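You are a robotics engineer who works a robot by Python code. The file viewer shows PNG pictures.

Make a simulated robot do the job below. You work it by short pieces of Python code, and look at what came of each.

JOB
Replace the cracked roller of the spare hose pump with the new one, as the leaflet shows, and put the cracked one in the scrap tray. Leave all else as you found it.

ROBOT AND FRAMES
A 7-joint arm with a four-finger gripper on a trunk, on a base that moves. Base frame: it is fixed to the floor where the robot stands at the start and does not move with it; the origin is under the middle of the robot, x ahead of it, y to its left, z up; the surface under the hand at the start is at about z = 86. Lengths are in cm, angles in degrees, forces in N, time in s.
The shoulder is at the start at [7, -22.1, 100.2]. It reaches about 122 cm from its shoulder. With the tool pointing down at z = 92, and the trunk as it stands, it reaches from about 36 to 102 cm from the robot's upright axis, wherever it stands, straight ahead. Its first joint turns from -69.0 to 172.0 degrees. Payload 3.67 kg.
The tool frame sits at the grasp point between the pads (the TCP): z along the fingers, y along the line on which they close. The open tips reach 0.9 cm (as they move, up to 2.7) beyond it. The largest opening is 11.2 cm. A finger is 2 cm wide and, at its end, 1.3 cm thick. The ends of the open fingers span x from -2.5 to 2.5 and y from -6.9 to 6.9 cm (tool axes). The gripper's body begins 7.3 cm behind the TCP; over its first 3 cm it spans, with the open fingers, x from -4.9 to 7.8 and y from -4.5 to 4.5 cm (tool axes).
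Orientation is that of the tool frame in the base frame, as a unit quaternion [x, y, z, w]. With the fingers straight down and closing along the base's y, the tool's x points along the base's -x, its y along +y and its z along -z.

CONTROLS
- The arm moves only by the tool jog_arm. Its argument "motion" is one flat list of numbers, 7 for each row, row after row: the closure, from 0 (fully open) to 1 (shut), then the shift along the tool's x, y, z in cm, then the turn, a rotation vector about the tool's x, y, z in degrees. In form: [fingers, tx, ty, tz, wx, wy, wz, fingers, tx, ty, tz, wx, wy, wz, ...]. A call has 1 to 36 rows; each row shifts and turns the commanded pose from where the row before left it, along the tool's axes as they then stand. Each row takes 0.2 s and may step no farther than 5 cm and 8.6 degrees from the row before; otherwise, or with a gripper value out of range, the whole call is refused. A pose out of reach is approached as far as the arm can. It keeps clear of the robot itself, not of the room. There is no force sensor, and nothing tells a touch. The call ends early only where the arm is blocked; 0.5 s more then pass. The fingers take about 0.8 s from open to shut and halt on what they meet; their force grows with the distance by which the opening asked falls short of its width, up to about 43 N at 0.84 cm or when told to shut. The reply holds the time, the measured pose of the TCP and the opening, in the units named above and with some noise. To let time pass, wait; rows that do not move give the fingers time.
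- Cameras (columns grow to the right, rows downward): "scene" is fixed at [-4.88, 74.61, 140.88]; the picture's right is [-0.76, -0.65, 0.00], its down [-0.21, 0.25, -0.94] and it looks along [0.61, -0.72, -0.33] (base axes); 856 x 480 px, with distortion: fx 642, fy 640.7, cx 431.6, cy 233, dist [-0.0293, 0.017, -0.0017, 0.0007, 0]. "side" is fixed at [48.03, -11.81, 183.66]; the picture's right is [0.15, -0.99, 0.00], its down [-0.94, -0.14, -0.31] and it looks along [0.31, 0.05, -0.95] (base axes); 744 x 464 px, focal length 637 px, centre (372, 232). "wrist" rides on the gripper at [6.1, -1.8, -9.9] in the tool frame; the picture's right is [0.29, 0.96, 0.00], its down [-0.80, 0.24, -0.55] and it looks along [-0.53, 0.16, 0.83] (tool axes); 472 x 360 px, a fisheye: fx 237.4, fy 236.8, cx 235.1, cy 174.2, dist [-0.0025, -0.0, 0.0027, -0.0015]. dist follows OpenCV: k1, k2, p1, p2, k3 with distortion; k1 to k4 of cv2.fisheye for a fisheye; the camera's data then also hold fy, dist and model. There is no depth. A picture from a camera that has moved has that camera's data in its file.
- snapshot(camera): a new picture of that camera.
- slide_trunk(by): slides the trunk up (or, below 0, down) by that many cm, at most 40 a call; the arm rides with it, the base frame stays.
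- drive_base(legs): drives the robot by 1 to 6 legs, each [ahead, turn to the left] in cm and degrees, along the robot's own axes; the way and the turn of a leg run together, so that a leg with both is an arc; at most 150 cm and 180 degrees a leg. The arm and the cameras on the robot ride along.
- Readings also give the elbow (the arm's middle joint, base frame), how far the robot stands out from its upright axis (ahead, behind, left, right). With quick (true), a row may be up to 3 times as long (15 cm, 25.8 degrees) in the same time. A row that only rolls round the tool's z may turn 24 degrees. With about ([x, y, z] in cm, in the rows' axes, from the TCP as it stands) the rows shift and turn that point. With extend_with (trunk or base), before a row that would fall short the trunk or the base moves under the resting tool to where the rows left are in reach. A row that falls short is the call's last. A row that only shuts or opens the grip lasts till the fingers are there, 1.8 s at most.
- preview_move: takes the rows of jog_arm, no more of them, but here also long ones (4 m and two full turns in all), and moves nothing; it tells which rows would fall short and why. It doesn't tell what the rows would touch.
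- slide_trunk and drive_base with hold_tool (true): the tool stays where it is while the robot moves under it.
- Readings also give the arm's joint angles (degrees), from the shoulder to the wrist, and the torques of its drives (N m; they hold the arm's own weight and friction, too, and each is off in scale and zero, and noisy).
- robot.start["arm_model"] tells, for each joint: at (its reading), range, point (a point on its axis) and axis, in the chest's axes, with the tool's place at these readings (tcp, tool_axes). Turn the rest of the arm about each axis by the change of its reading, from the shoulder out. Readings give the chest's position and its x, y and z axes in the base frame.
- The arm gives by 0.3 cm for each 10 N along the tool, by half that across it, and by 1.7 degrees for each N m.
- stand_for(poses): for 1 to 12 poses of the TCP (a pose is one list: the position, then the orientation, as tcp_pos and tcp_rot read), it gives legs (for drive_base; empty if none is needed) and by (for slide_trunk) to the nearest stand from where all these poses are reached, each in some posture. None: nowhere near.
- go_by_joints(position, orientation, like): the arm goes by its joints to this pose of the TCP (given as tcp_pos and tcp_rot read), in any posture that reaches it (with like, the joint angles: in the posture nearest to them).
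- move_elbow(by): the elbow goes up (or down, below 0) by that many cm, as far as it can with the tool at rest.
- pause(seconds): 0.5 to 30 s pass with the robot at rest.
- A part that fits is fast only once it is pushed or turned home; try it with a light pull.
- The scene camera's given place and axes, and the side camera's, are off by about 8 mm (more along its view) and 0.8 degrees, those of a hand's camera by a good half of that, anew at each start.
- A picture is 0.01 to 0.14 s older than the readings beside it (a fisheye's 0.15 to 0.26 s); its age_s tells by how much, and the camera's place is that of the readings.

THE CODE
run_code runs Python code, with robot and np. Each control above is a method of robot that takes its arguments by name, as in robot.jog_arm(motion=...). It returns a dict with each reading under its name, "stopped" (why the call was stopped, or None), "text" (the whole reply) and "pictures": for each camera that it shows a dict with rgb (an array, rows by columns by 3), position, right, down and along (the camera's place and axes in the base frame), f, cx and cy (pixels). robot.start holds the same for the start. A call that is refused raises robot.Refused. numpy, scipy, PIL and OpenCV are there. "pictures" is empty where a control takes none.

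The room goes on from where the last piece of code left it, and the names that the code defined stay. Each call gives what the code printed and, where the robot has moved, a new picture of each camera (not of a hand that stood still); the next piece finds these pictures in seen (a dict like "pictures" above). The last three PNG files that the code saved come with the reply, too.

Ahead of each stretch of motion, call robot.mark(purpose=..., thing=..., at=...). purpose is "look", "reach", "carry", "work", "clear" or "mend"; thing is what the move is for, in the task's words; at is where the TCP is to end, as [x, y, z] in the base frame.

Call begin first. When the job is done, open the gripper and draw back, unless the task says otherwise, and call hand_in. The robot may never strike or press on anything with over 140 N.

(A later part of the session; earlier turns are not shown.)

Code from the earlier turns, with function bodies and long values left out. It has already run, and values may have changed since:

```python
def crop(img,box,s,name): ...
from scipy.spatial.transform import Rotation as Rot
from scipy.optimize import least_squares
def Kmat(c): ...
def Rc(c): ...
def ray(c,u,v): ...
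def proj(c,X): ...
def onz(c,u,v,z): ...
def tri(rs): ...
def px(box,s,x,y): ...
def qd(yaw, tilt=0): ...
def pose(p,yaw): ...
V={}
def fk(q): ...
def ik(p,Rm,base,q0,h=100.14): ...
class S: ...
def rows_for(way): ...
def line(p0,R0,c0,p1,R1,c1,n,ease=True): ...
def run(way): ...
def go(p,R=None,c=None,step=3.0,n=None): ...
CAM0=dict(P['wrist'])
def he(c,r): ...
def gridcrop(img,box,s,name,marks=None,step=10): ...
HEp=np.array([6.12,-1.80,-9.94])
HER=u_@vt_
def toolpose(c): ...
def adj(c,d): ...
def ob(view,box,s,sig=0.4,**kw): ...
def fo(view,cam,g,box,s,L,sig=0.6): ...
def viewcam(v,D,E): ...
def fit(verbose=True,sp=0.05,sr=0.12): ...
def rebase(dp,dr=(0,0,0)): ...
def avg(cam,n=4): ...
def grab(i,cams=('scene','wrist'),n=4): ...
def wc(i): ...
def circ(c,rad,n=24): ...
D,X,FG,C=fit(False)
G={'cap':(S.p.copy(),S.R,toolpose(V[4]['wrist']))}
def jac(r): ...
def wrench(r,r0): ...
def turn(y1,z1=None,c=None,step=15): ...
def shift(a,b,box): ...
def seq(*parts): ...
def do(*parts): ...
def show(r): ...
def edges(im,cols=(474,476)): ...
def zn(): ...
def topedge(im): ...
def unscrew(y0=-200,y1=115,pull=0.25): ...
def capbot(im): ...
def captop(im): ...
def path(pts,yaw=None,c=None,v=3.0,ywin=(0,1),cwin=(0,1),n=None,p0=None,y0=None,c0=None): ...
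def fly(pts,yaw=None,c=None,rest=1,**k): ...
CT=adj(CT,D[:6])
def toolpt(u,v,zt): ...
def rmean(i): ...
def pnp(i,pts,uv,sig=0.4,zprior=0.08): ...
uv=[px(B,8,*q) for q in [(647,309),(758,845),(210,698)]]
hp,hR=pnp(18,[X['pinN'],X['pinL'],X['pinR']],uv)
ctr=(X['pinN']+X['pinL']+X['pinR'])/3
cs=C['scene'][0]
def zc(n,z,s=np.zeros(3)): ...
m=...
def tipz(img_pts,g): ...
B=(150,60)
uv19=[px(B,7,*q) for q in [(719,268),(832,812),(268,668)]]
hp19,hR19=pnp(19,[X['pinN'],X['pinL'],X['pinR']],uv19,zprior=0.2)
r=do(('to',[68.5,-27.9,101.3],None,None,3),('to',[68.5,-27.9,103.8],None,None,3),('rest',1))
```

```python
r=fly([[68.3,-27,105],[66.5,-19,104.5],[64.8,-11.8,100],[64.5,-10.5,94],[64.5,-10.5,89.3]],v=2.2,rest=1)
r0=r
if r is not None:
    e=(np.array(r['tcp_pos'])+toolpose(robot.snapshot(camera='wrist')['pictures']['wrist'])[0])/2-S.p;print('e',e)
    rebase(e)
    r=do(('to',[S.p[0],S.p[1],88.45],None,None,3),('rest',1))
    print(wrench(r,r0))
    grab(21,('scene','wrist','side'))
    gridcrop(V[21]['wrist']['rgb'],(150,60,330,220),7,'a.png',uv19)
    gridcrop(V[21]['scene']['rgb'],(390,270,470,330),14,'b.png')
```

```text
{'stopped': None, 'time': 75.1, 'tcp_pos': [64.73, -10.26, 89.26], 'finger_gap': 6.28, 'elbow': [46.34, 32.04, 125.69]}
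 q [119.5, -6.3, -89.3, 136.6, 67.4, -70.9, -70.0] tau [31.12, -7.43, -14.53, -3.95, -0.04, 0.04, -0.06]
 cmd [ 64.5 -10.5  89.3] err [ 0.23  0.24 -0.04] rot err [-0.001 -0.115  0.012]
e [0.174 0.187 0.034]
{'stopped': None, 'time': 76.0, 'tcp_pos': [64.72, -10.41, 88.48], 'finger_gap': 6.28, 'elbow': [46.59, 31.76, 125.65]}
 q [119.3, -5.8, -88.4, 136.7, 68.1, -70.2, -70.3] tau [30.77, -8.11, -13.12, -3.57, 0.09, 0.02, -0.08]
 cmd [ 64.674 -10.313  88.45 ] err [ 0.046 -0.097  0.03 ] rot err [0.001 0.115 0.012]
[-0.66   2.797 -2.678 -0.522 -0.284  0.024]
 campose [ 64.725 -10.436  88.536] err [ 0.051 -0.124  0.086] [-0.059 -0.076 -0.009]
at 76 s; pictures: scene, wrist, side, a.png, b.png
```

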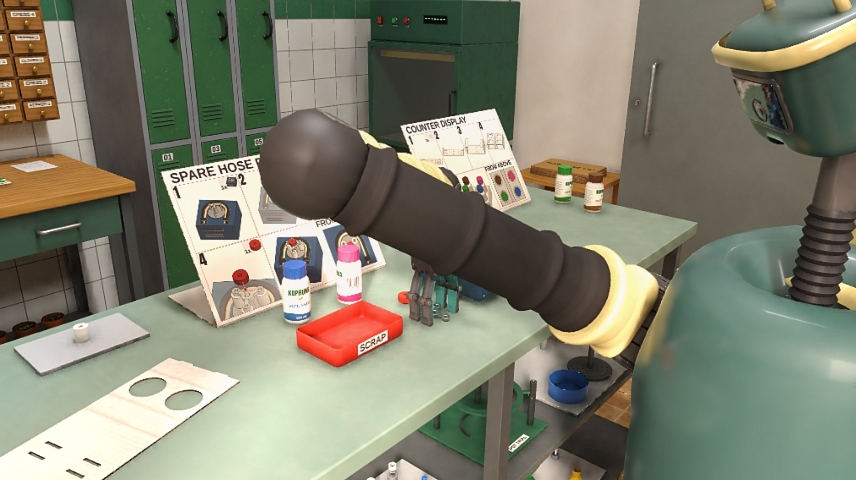

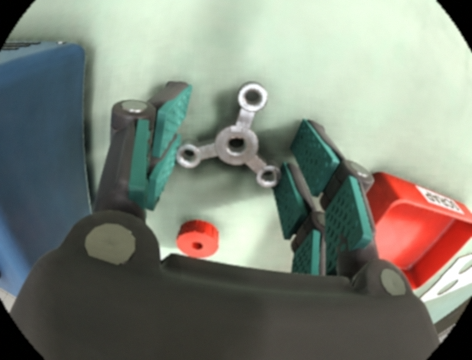

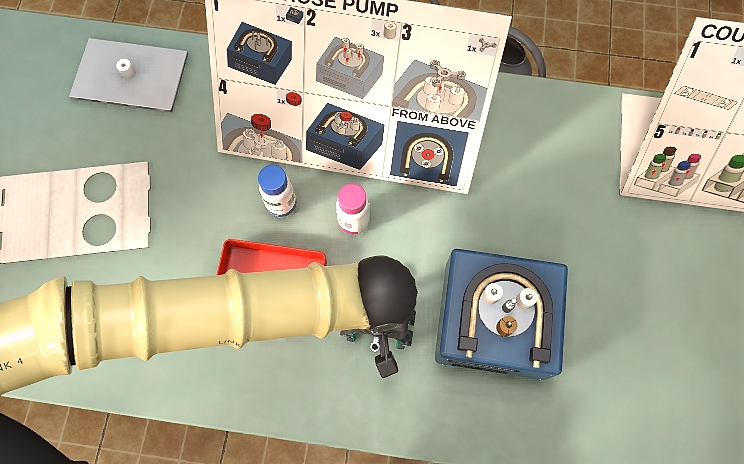

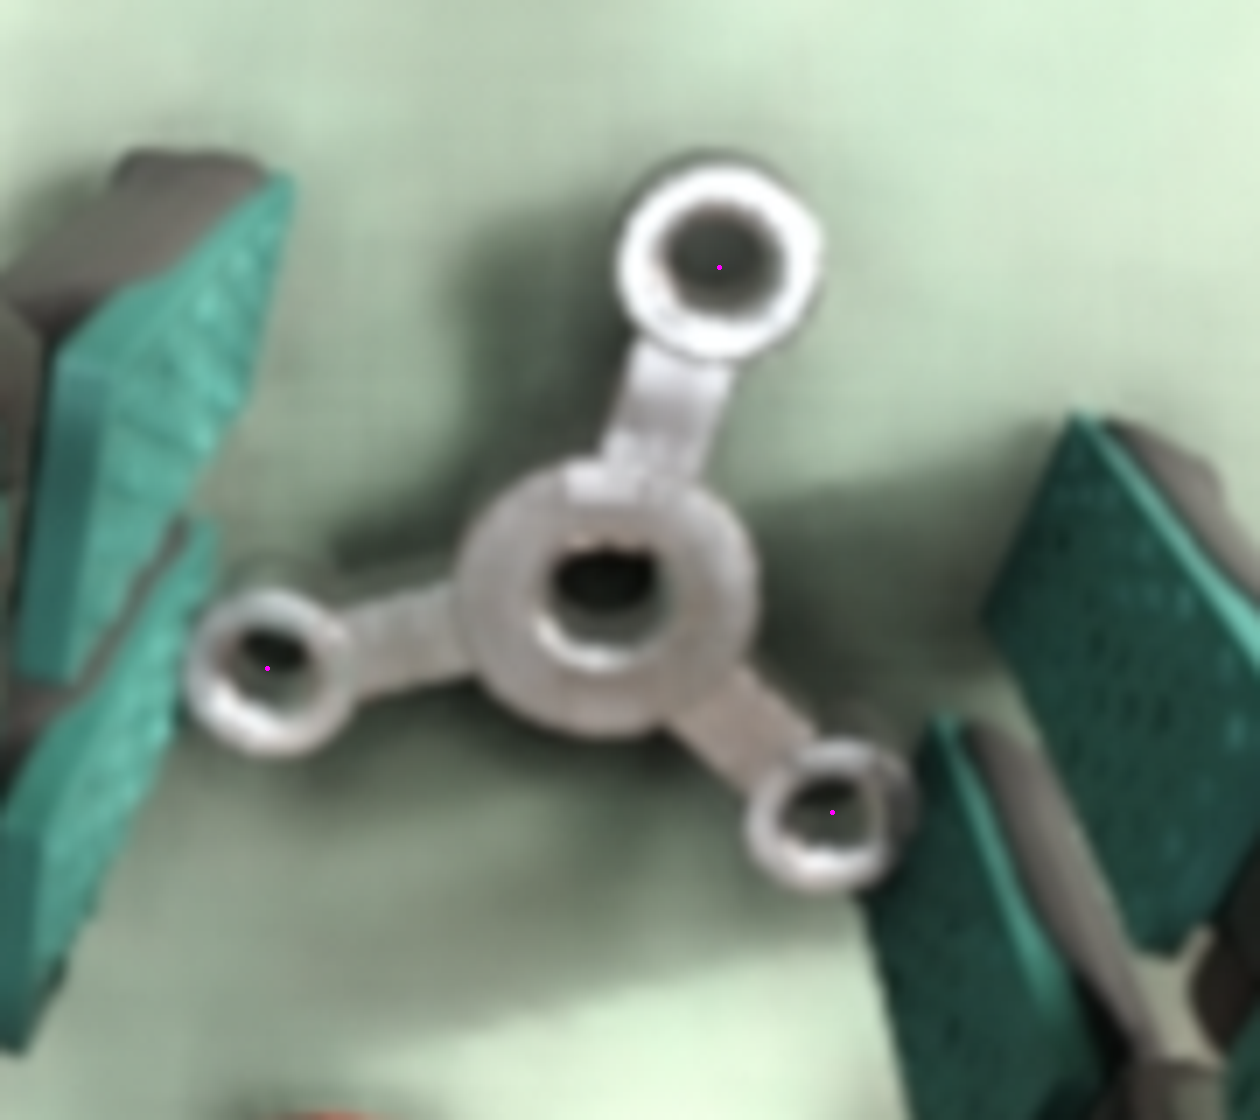

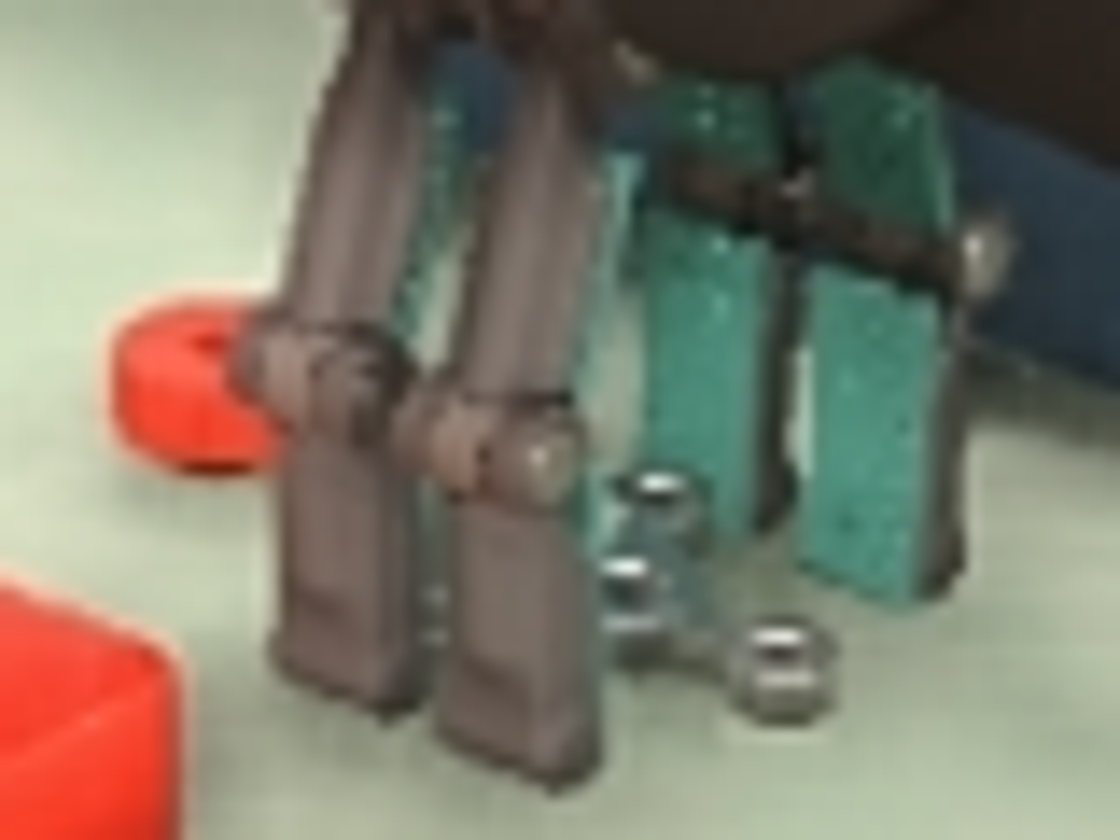

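```python
r=do(('to',[S.p[0],S.p[1],88.25],None,None,1),('rest',1))
print(wrench(r,r0))
grab(22,('scene','wrist','side'))
gridcrop(V[22]['wrist']['rgb'],(150,60,330,220),7,'a.png',uv19)
gridcrop(V[22]['side']['rgb'],(475,270,545,350),13,'b.png')
```

```text
{'stopped': None, 'time': 76.5, 'tcp_pos': [64.72, -10.41, 88.47], 'finger_gap': 6.28, 'elbow': [46.59, 31.76, 125.65]}
 q [119.4, -5.8, -88.3, 136.7, 68.1, -70.2, -70.4] tau [29.46, -6.85, -10.79, -2.51, 0.06, 0.18, 0.05]
 cmd [ 64.674 -10.313  88.25 ] err [ 0.046 -0.097  0.22 ] rot err [0.    0.    0.012]
[-0.185  2.852 -9.233 -0.681 -0.164 -0.103]
 campose [ 64.729 -10.446  88.529] err [ 0.055 -0.133  0.279] [-0.057 -0.097 -0.009]
at 77 s; pictures: scene, wrist, side, a.png, b.png
```

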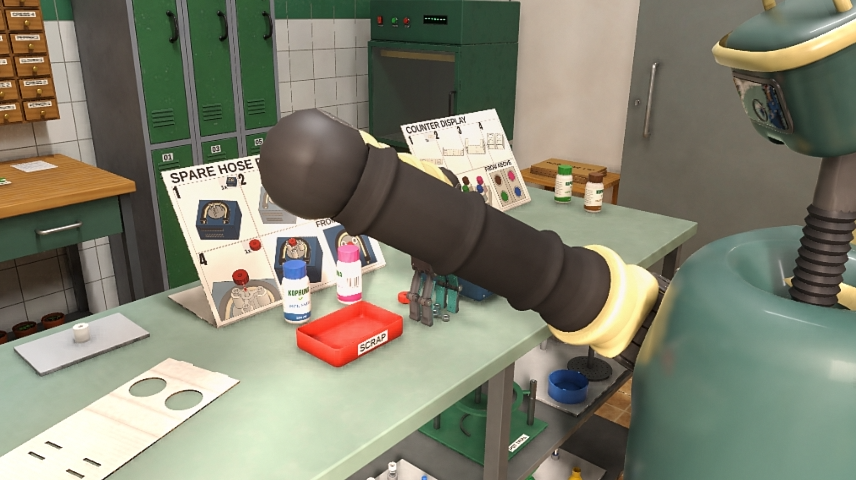

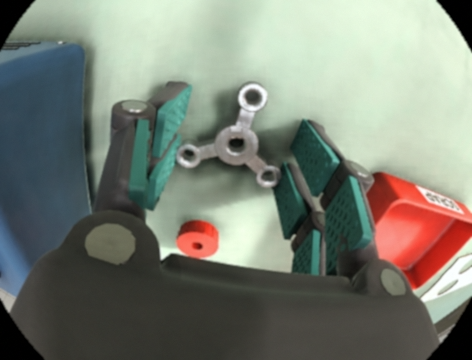

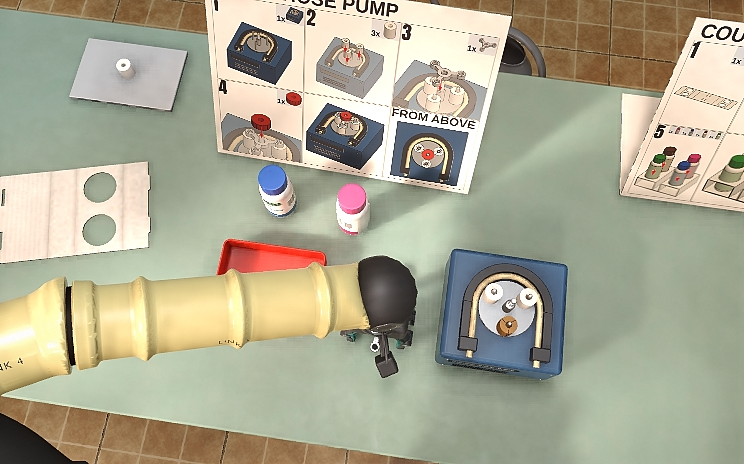

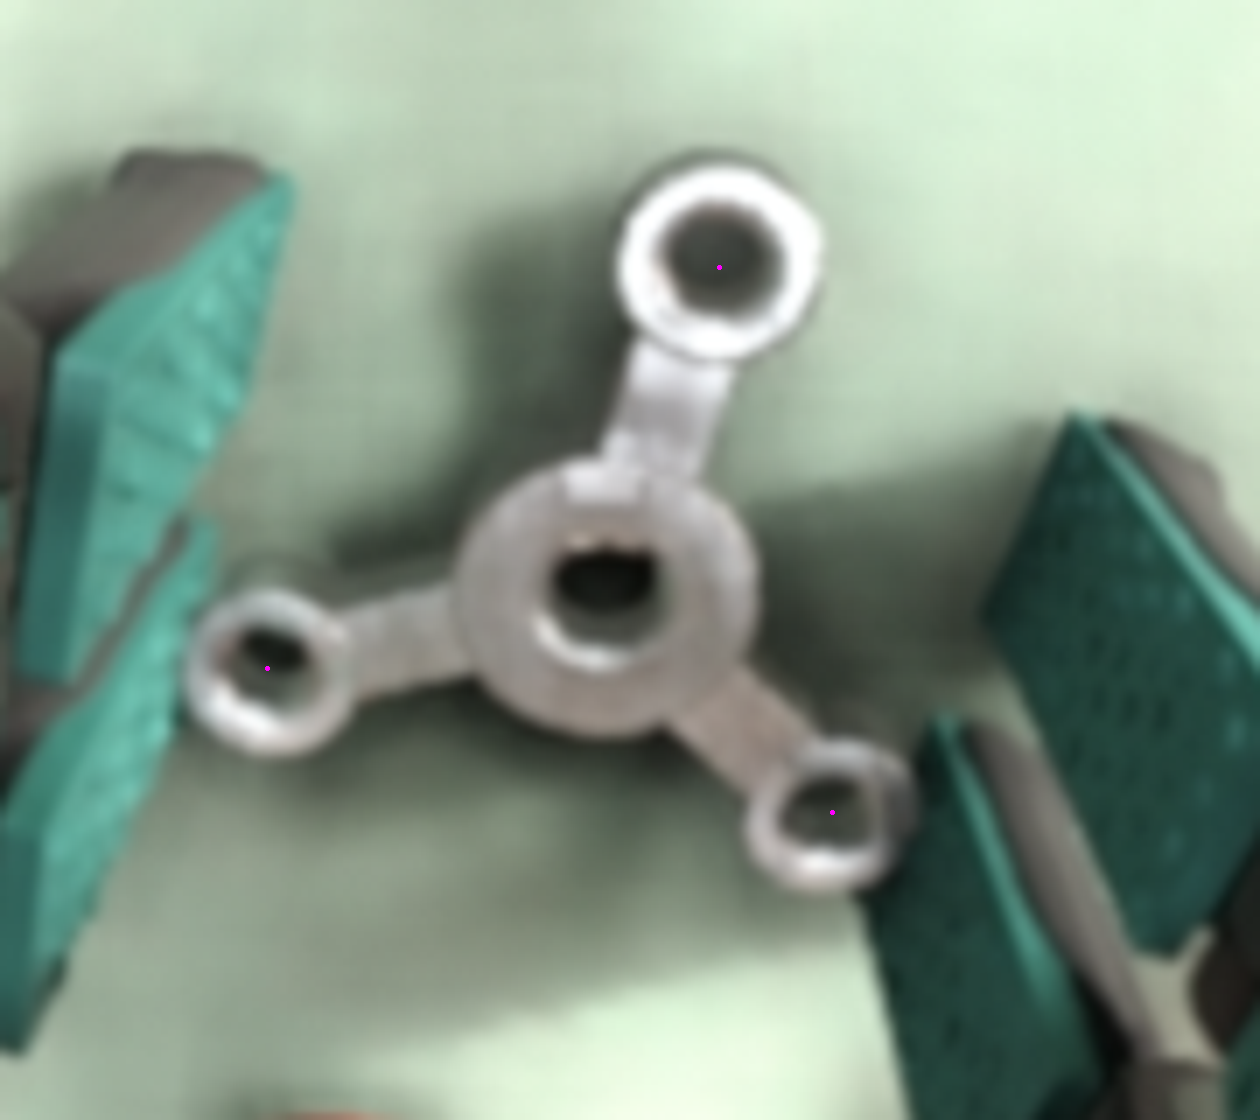

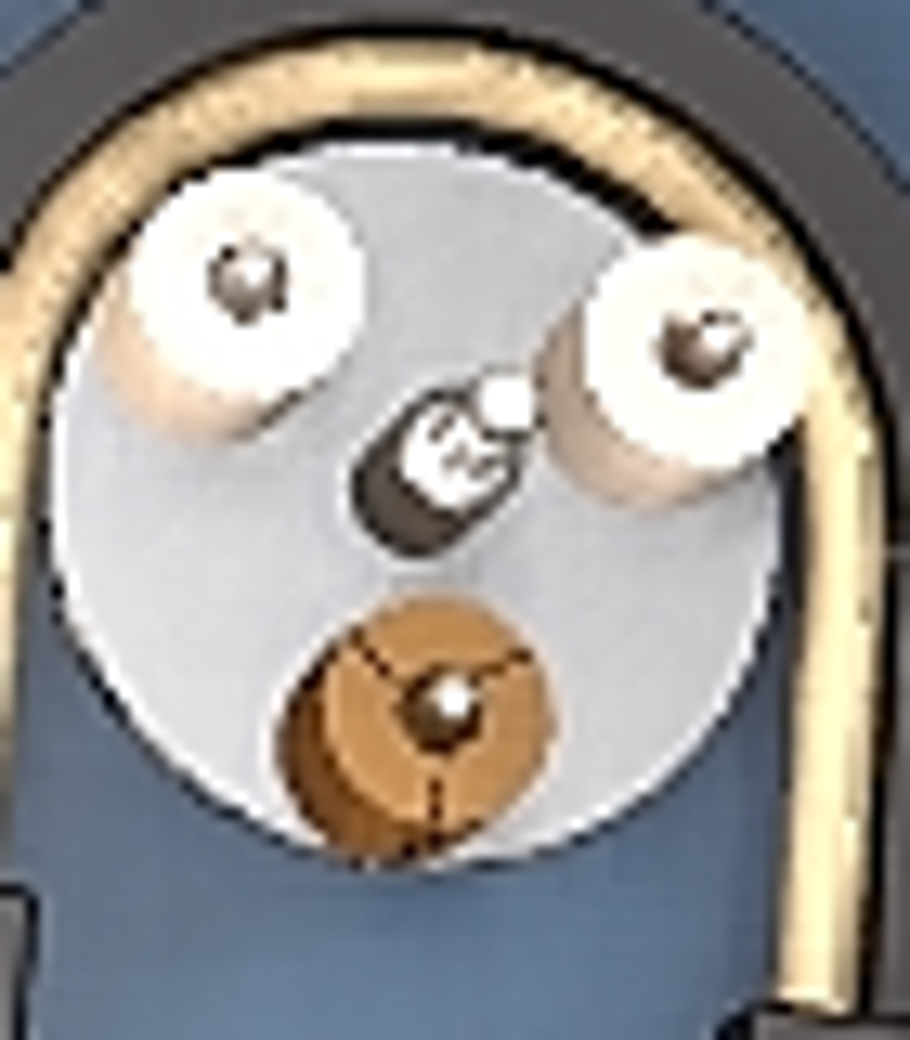

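```python
G['spiderdown']=(np.array([S.p[0],S.p[1],88.5]),S.r['tcp_pos'],toolpose(V[22]['wrist'])[0])
robot.mark(purpose='clear',thing='spider',at=[S.p[0],S.p[1],92])
r=do(('to',[S.p[0],S.p[1],88.47],None,None,1),('grip',0.32))
robot.mark(purpose='reach',thing='cracked roller',at=[65.8,-27.8,102.6])
r=fly([[S.p[0],S.p[1],93],[64.8,-12,100.5],[65.3,-19,104.5],[65.8,-26.8,104.2],[65.85,-27.75,102.6]],c=0.64,v=2.6,cwin=(0.3,0.8),rest=2)
grab(23,('scene','wrist','side'))
hp,hR=rmean(23)
def model(): return np.vstack([circ(zc('pinN',97.95),1.2),circ(zc('pinL',97.95),1.2),circ(zc('pinR',97.95),1.2),X['pinN'],X['pinL'],X['pinR'],circ(zc('cap',100.1),0.35,12),X['bLo'],X['bLi'],X['bRo'],X['bRi']])
gridcrop(V[23]['wrist']['rgb'],(170,70,310,220),8,'a.png',proj(CT,hR.inv().apply(model()-hp)))
gridcrop(V[23]['scene']['rgb'],(390,270,470,330),14,'b.png')
```

```text
{'stopped': None, 'time': 77.2, 'tcp_pos': [64.65, -10.39, 88.26], 'finger_gap': 7.59, 'elbow': [46.6, 31.83, 125.59]}
 q [119.3, -5.7, -88.1, 136.7, 68.2, -70.1, -70.4] tau [30.36, -8.11, -14.62, -3.93, -0.02, 0.01, -0.15]
 cmd [ 64.674 -10.313  88.47 ] err [-0.024 -0.077 -0.21 ] rot err [0.001 0.115 0.012]
{'stopped': None, 'time': 80.2, 'tcp_pos': [65.63, -27.98, 102.69], 'finger_gap': 4.02, 'elbow': [51.79, 16.95, 136.3]}
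 q [134.0, 8.2, -106.2, 123.2, 48.8, -73.3, -75.3] tau [20.86, -22.2, -14.14, -6.98, 0.03, 0.16, -0.05]
 cmd [ 65.85 -27.75 102.6 ] err [-0.22 -0.23  0.09] rot err [ 0.113 -0.23   0.012]
 campose [ 65.743 -27.85  102.708] err [-0.107 -0.1    0.108] [ 0.103 -0.137  0.065]
at 80 s; pictures: scene, wrist, side, a.png, b.png
```

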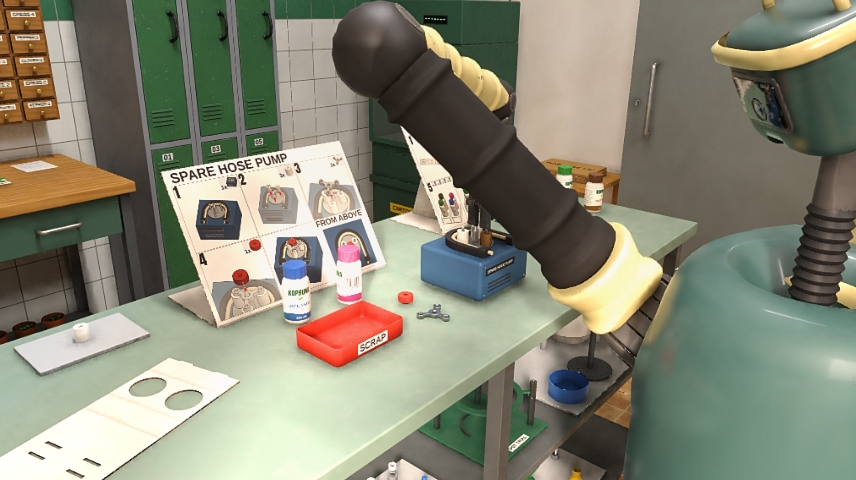

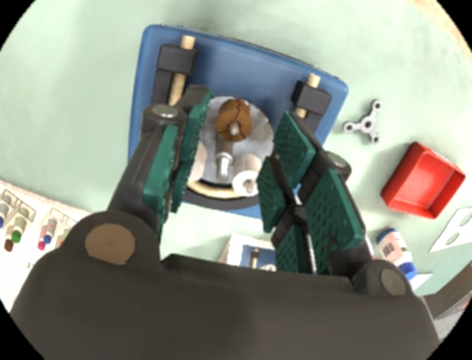

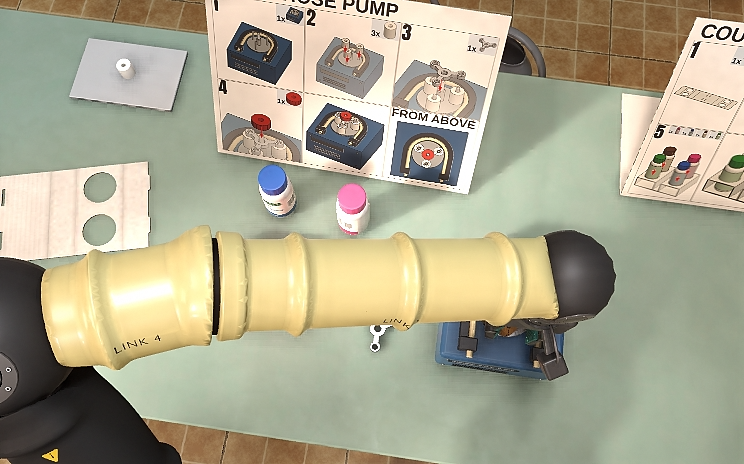

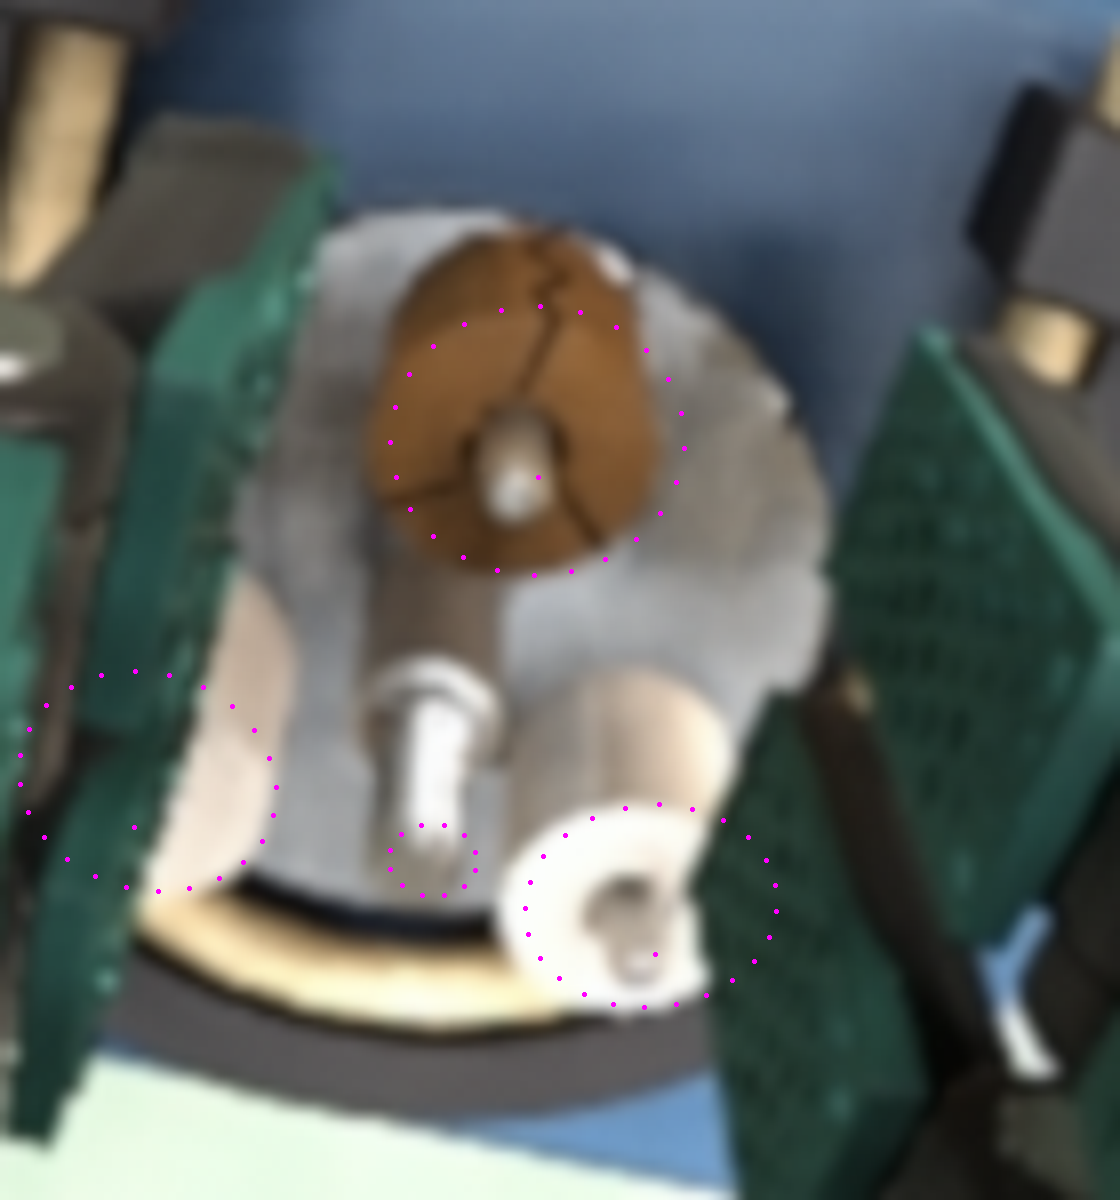

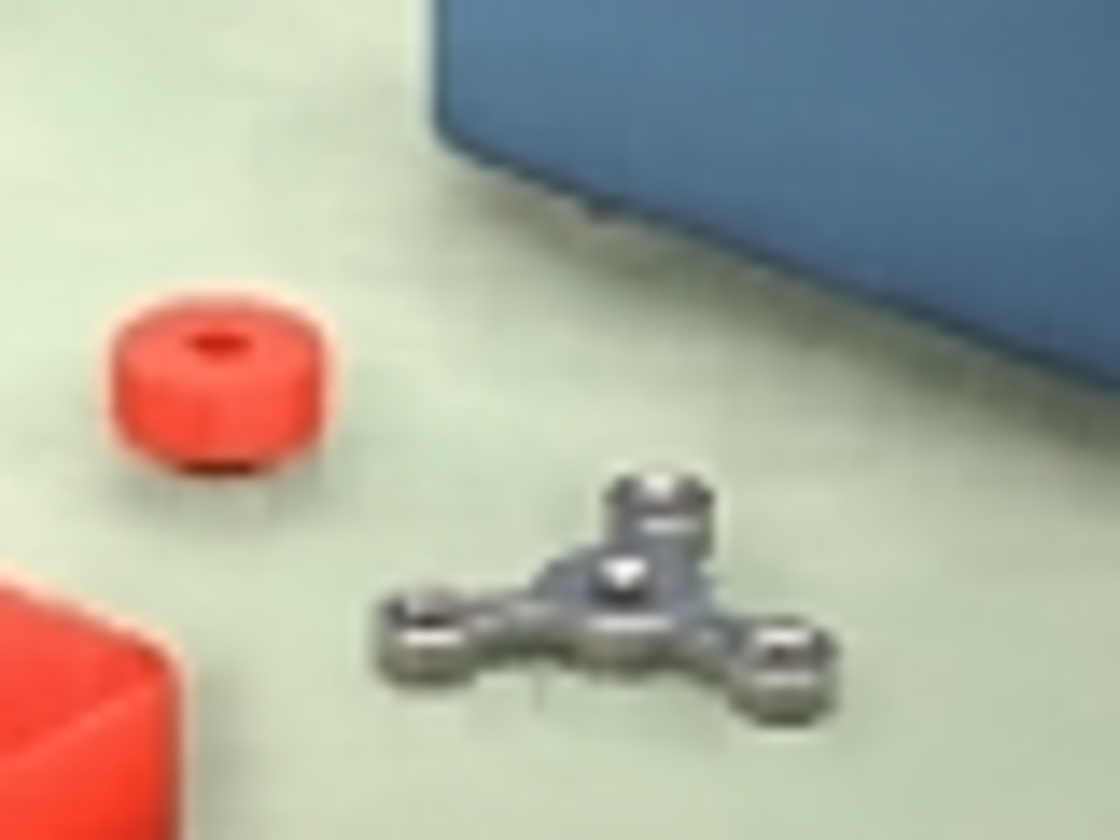

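```python
B=(170,70)
hp,hR=pnp(23,[zc('pinN',97.95),zc('pinL',97.95)],[px(B,8,514,440),px(B,8,628,910)])
for n,q in (('pinN',(513,492)),('pinL',(641,964))):
    o,d=ray(CT,*px(B,8,*q));o=hp+hR.apply(o);d=hR.apply(d)
    print(n,tri([(o,d),(zc(n,0),np.array([0,0,1.]))]))
S.p=hp.copy()
robot.mark(purpose='reach',thing='cracked roller',at=[65.70,-27.85,99.4])
r=do(('to',[65.70,-27.85,99.4],None,0.67,3),('rest',1),('grip',0.85),('rest',1))
grab(24)
print(wrench(r,V[23]['r']))
gridcrop(V[24]['wrist']['rgb'],(170,70,310,220),8,'a.png')
gridcrop(V[24]['wrist']['rgb'],(120,0,360,200),5,'b.png')
```

```text
pnp hand [ 65.673 -27.718 102.678] rot [ 0.107 -0.177 -0.279] d [-0.014  0.197 -0.021 -0.003  0.006  0.383] res [-0.   0.1  0.  -0.2]
pinN (array([ 65.703, -27.855,  98.983]), [0.0, 0.0])
pinL (array([ 69.932, -25.448,  98.806]), [0.04, 0.04])
{'stopped': None, 'time': 81.8, 'tcp_pos': [65.7, -27.91, 99.24], 'finger_gap': 2.06, 'elbow': [52.96, 16.47, 135.25]}
 q [133.0, 9.7, -103.8, 125.0, 51.7, -70.4, -76.9] tau [21.35, -22.17, -13.97, -6.84, 0.08, 0.23, -0.08]
 cmd [ 65.7  -27.85  99.4 ] err [ 0.   -0.06 -0.16] rot err [-0.001 -0.229 -0.102]
 campose [ 65.929 -27.93   99.323] err [ 0.229 -0.08  -0.077] [-0.011 -0.213 -0.026]
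[-0.267 -0.215 -0.381  0.037 -0.165  0.042]
at 82 s; pictures: scene, wrist, side, a.png, b.png
```

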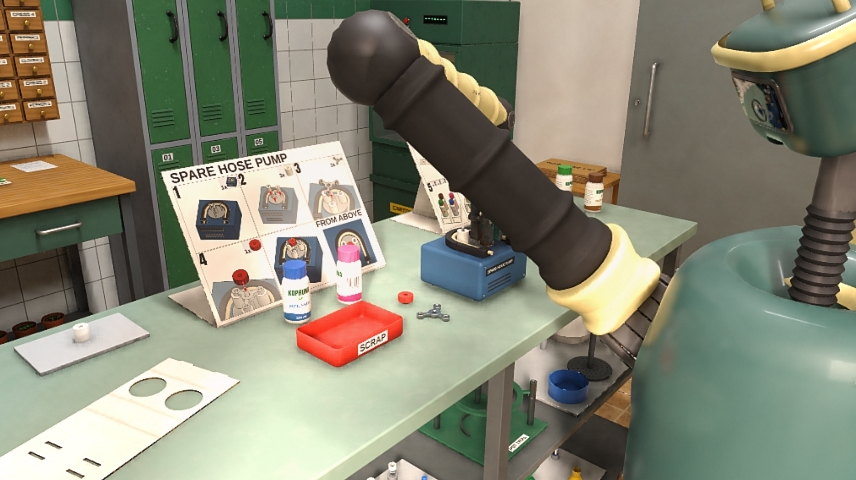

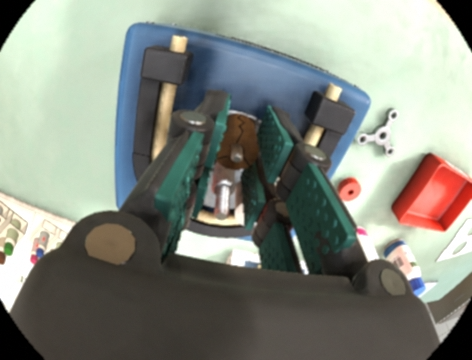

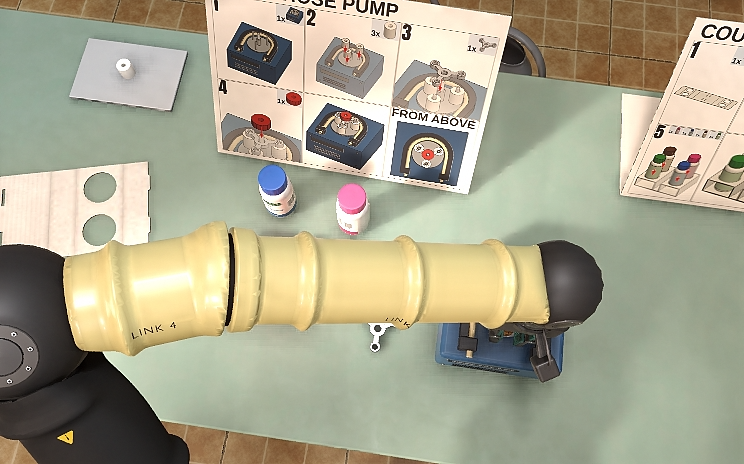

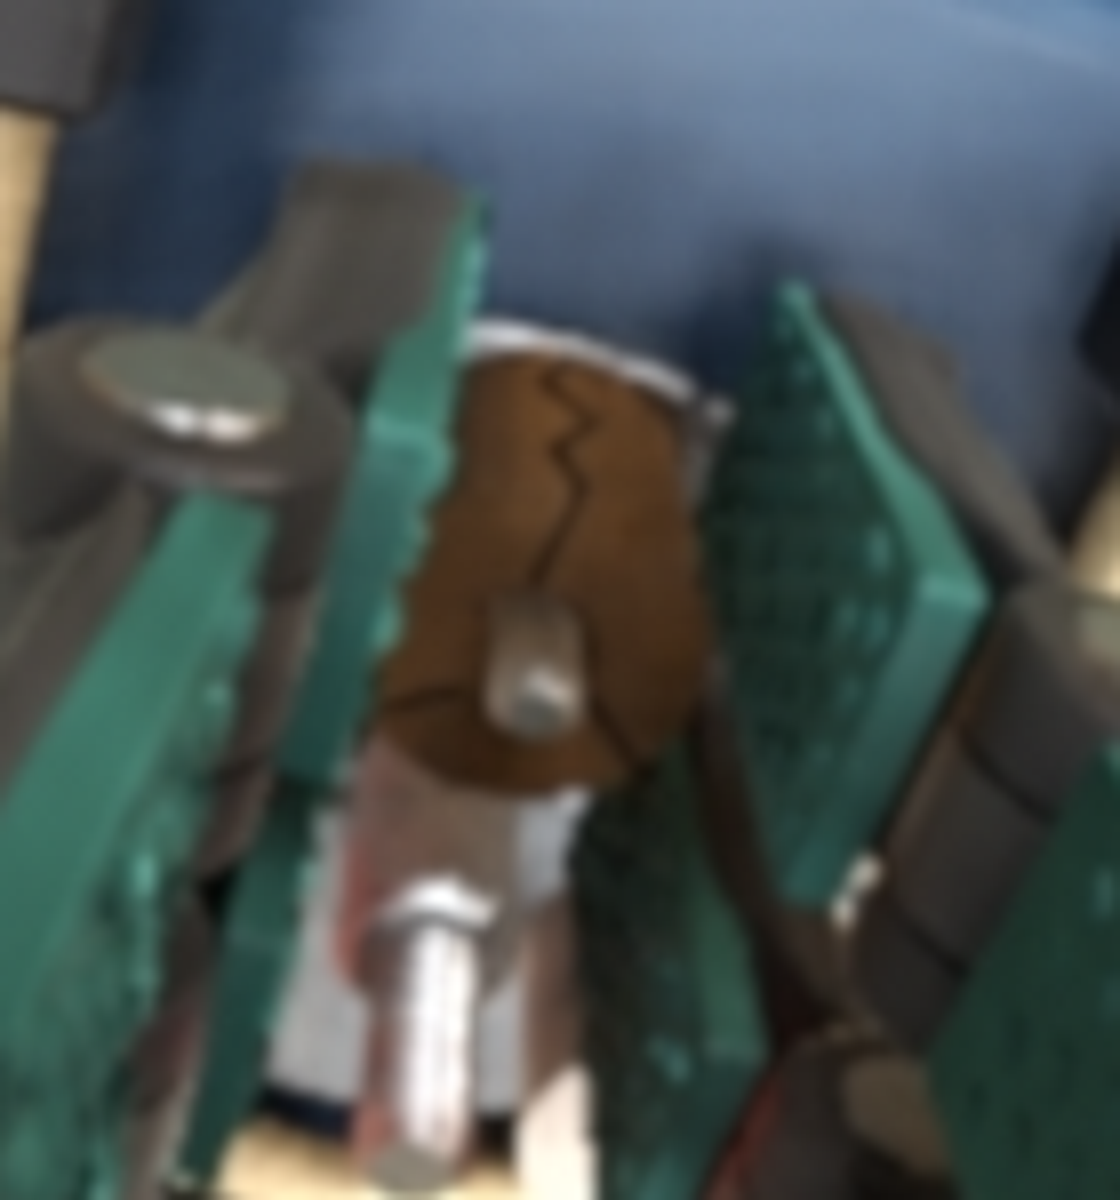

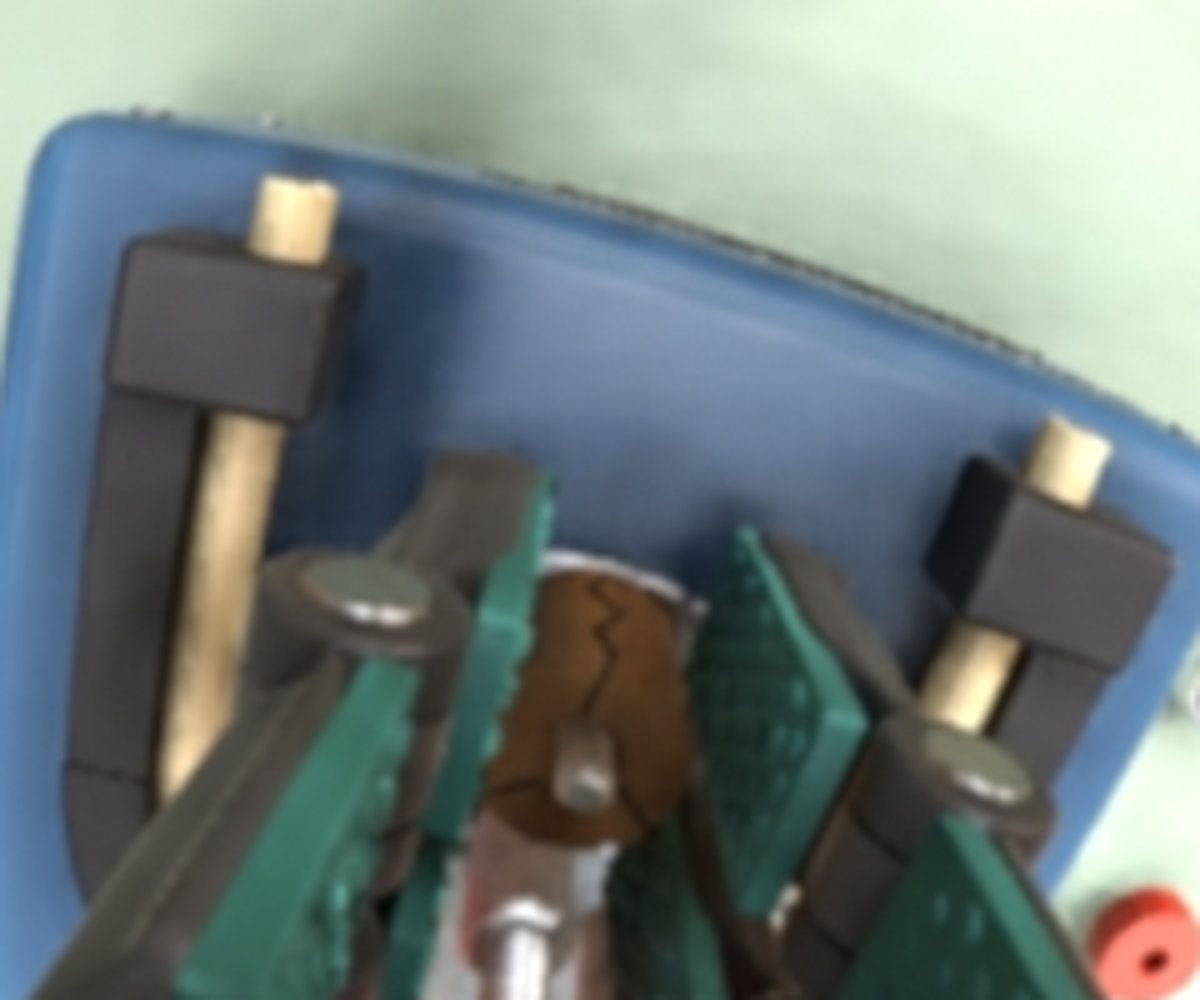

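```python
G['roller']=(S.p.copy(),)
robot.mark(purpose='carry',thing='cracked roller',at=[68.5,6,90.5])
r=do(('to',[65.70,-27.85,100.4],None,None,2),('to',[65.70,-27.85,104.2],None,None,3),('rest',1))
grab(25)
print(wrench(r,V[23]['r']))
cd=C['side'][0]
for z in (89,90):
    print(z,[onz(cd,*p,z).round(1) for p in [(224,239),(326,253),(316,323),(211,308)]])
print(tri([ray(cd,211,308),ray(cs,337,350)]),tri([ray(cd,224,239),ray(cs,297,328)]))
print('new roller',X['nr'],onz(cd,123.2,65.2,88.9),onz(cs,81,326.5,88.9))
print('leaflet top-left',tri([ray(cs,161.5,171.5),ray(cd,206,0)]), onz(cs,161.5,171.5,112.2),'foot',onz(cs,168,296,86))
gridcrop(V[25]['wrist']['rgb'],(120,0,360,200),5,'b.png')
```

```text
{'stopped': None, 'time': 83.5, 'tcp_pos': [65.68, -27.95, 104.05], 'finger_gap': 2.06, 'elbow': [51.16, 16.89, 136.61]}
 q [134.3, 7.8, -107.3, 122.2, 47.8, -74.4, -74.8] tau [22.28, -22.9, -12.94, -7.08, 0.02, 0.1, -0.17]
 cmd [ 65.7  -27.85 104.2 ] err [-0.02 -0.1  -0.15] rot err [-0.116 -0.228  0.012]
 campose [ 65.797 -28.034 104.193] err [ 0.097 -0.184 -0.007] [-0.125 -0.253 -0.066]
[ 0.374  0.637 -0.247  0.078 -0.018  0.164]
89 [array([74.3, 14.8, 89. ]), array([74.5, -1.1, 89. ]), array([63.6, -1.5, 89. ]), array([63.5, 14.4, 89. ])]
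90 [array([74. , 14.5, 90. ]), array([74.2, -1.2, 90. ]), array([63.4, -1.6, 90. ]), array([63.3, 14.1, 90. ])]
(array([63.644, 14.503, 89.056]), [0.22, 0.22]) (array([74.098, 14.612, 89.413]), [0.14, 0.14])
new roller [102.065  38.604  88.906] [102.033  38.543  88.9  ] [101.723  38.617  88.9  ]
leaflet top-left (array([101.949,  19.588, 111.612]), [1.64, 1.64]) [104.313  19.832 112.2  ] foot [108.513  19.529  86.   ]
at 84 s; pictures: scene, wrist, side, b.png
```

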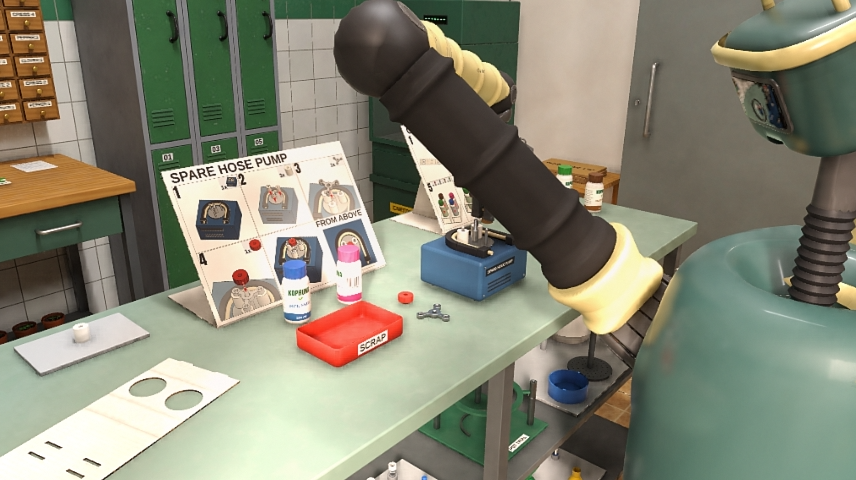

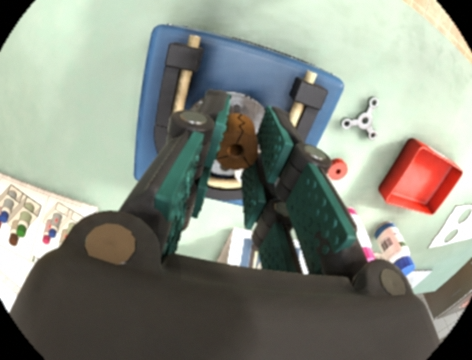

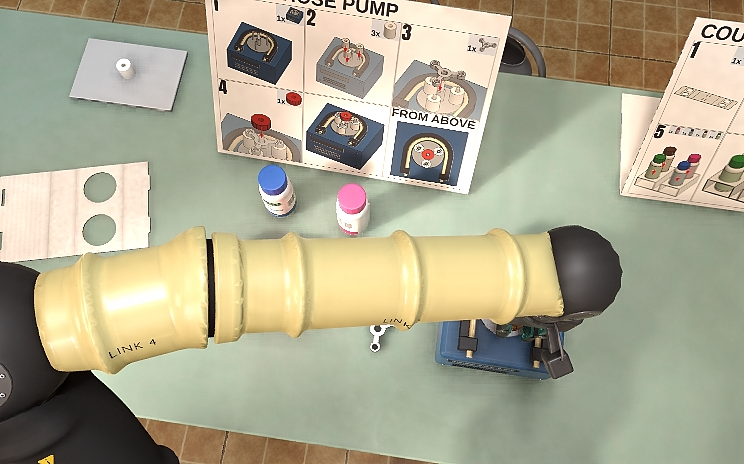

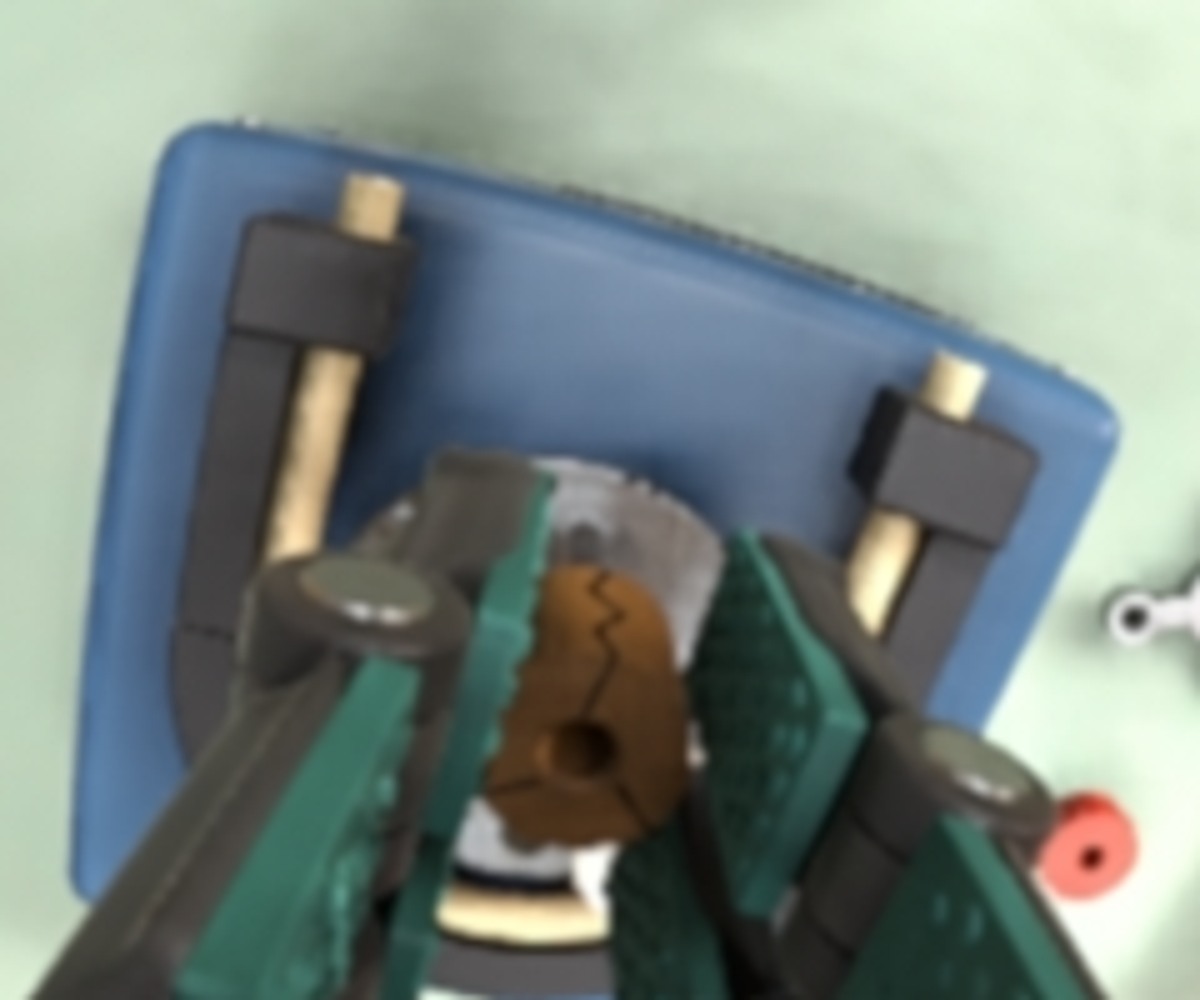

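```python
r=fly([[65.8,-26.5,105.6],[66.6,-16,105.5],[68,-1,101],[68.7,5.8,95.5],[68.7,6.4,90.5]],v=2.8,rest=2)
grab(26,('scene','wrist','side'))
print(wrench(r,V[23]['r']))
gridcrop(V[26]['wrist']['rgb'],(120,0,360,240),4,'a.png')
gridcrop(V[26]['scene']['rgb'],(285,270,415,375),8,'b.png')
```

```text
{'stopped': None, 'time': 87.2, 'tcp_pos': [68.73, 6.43, 90.22], 'finger_gap': 2.06, 'elbow': [35.21, 40.1, 118.32]}
 q [111.6, -21.9, -86.9, 129.0, 71.3, -81.3, -48.9] tau [37.87, -1.79, -17.85, -3.53, -0.11, 0.01, -0.08]
 cmd [68.7  6.4 90.5] err [ 0.03  0.03 -0.28] rot err [-0.115 -0.114  0.012]
 campose [68.699  6.275 90.276] err [-0.001 -0.125 -0.224] [-0.126 -0.276  0.017]
[ 19.243 -40.875  16.774   9.933   4.7     0.172]
at 87 s; pictures: scene, wrist, side, a.png, b.png
```

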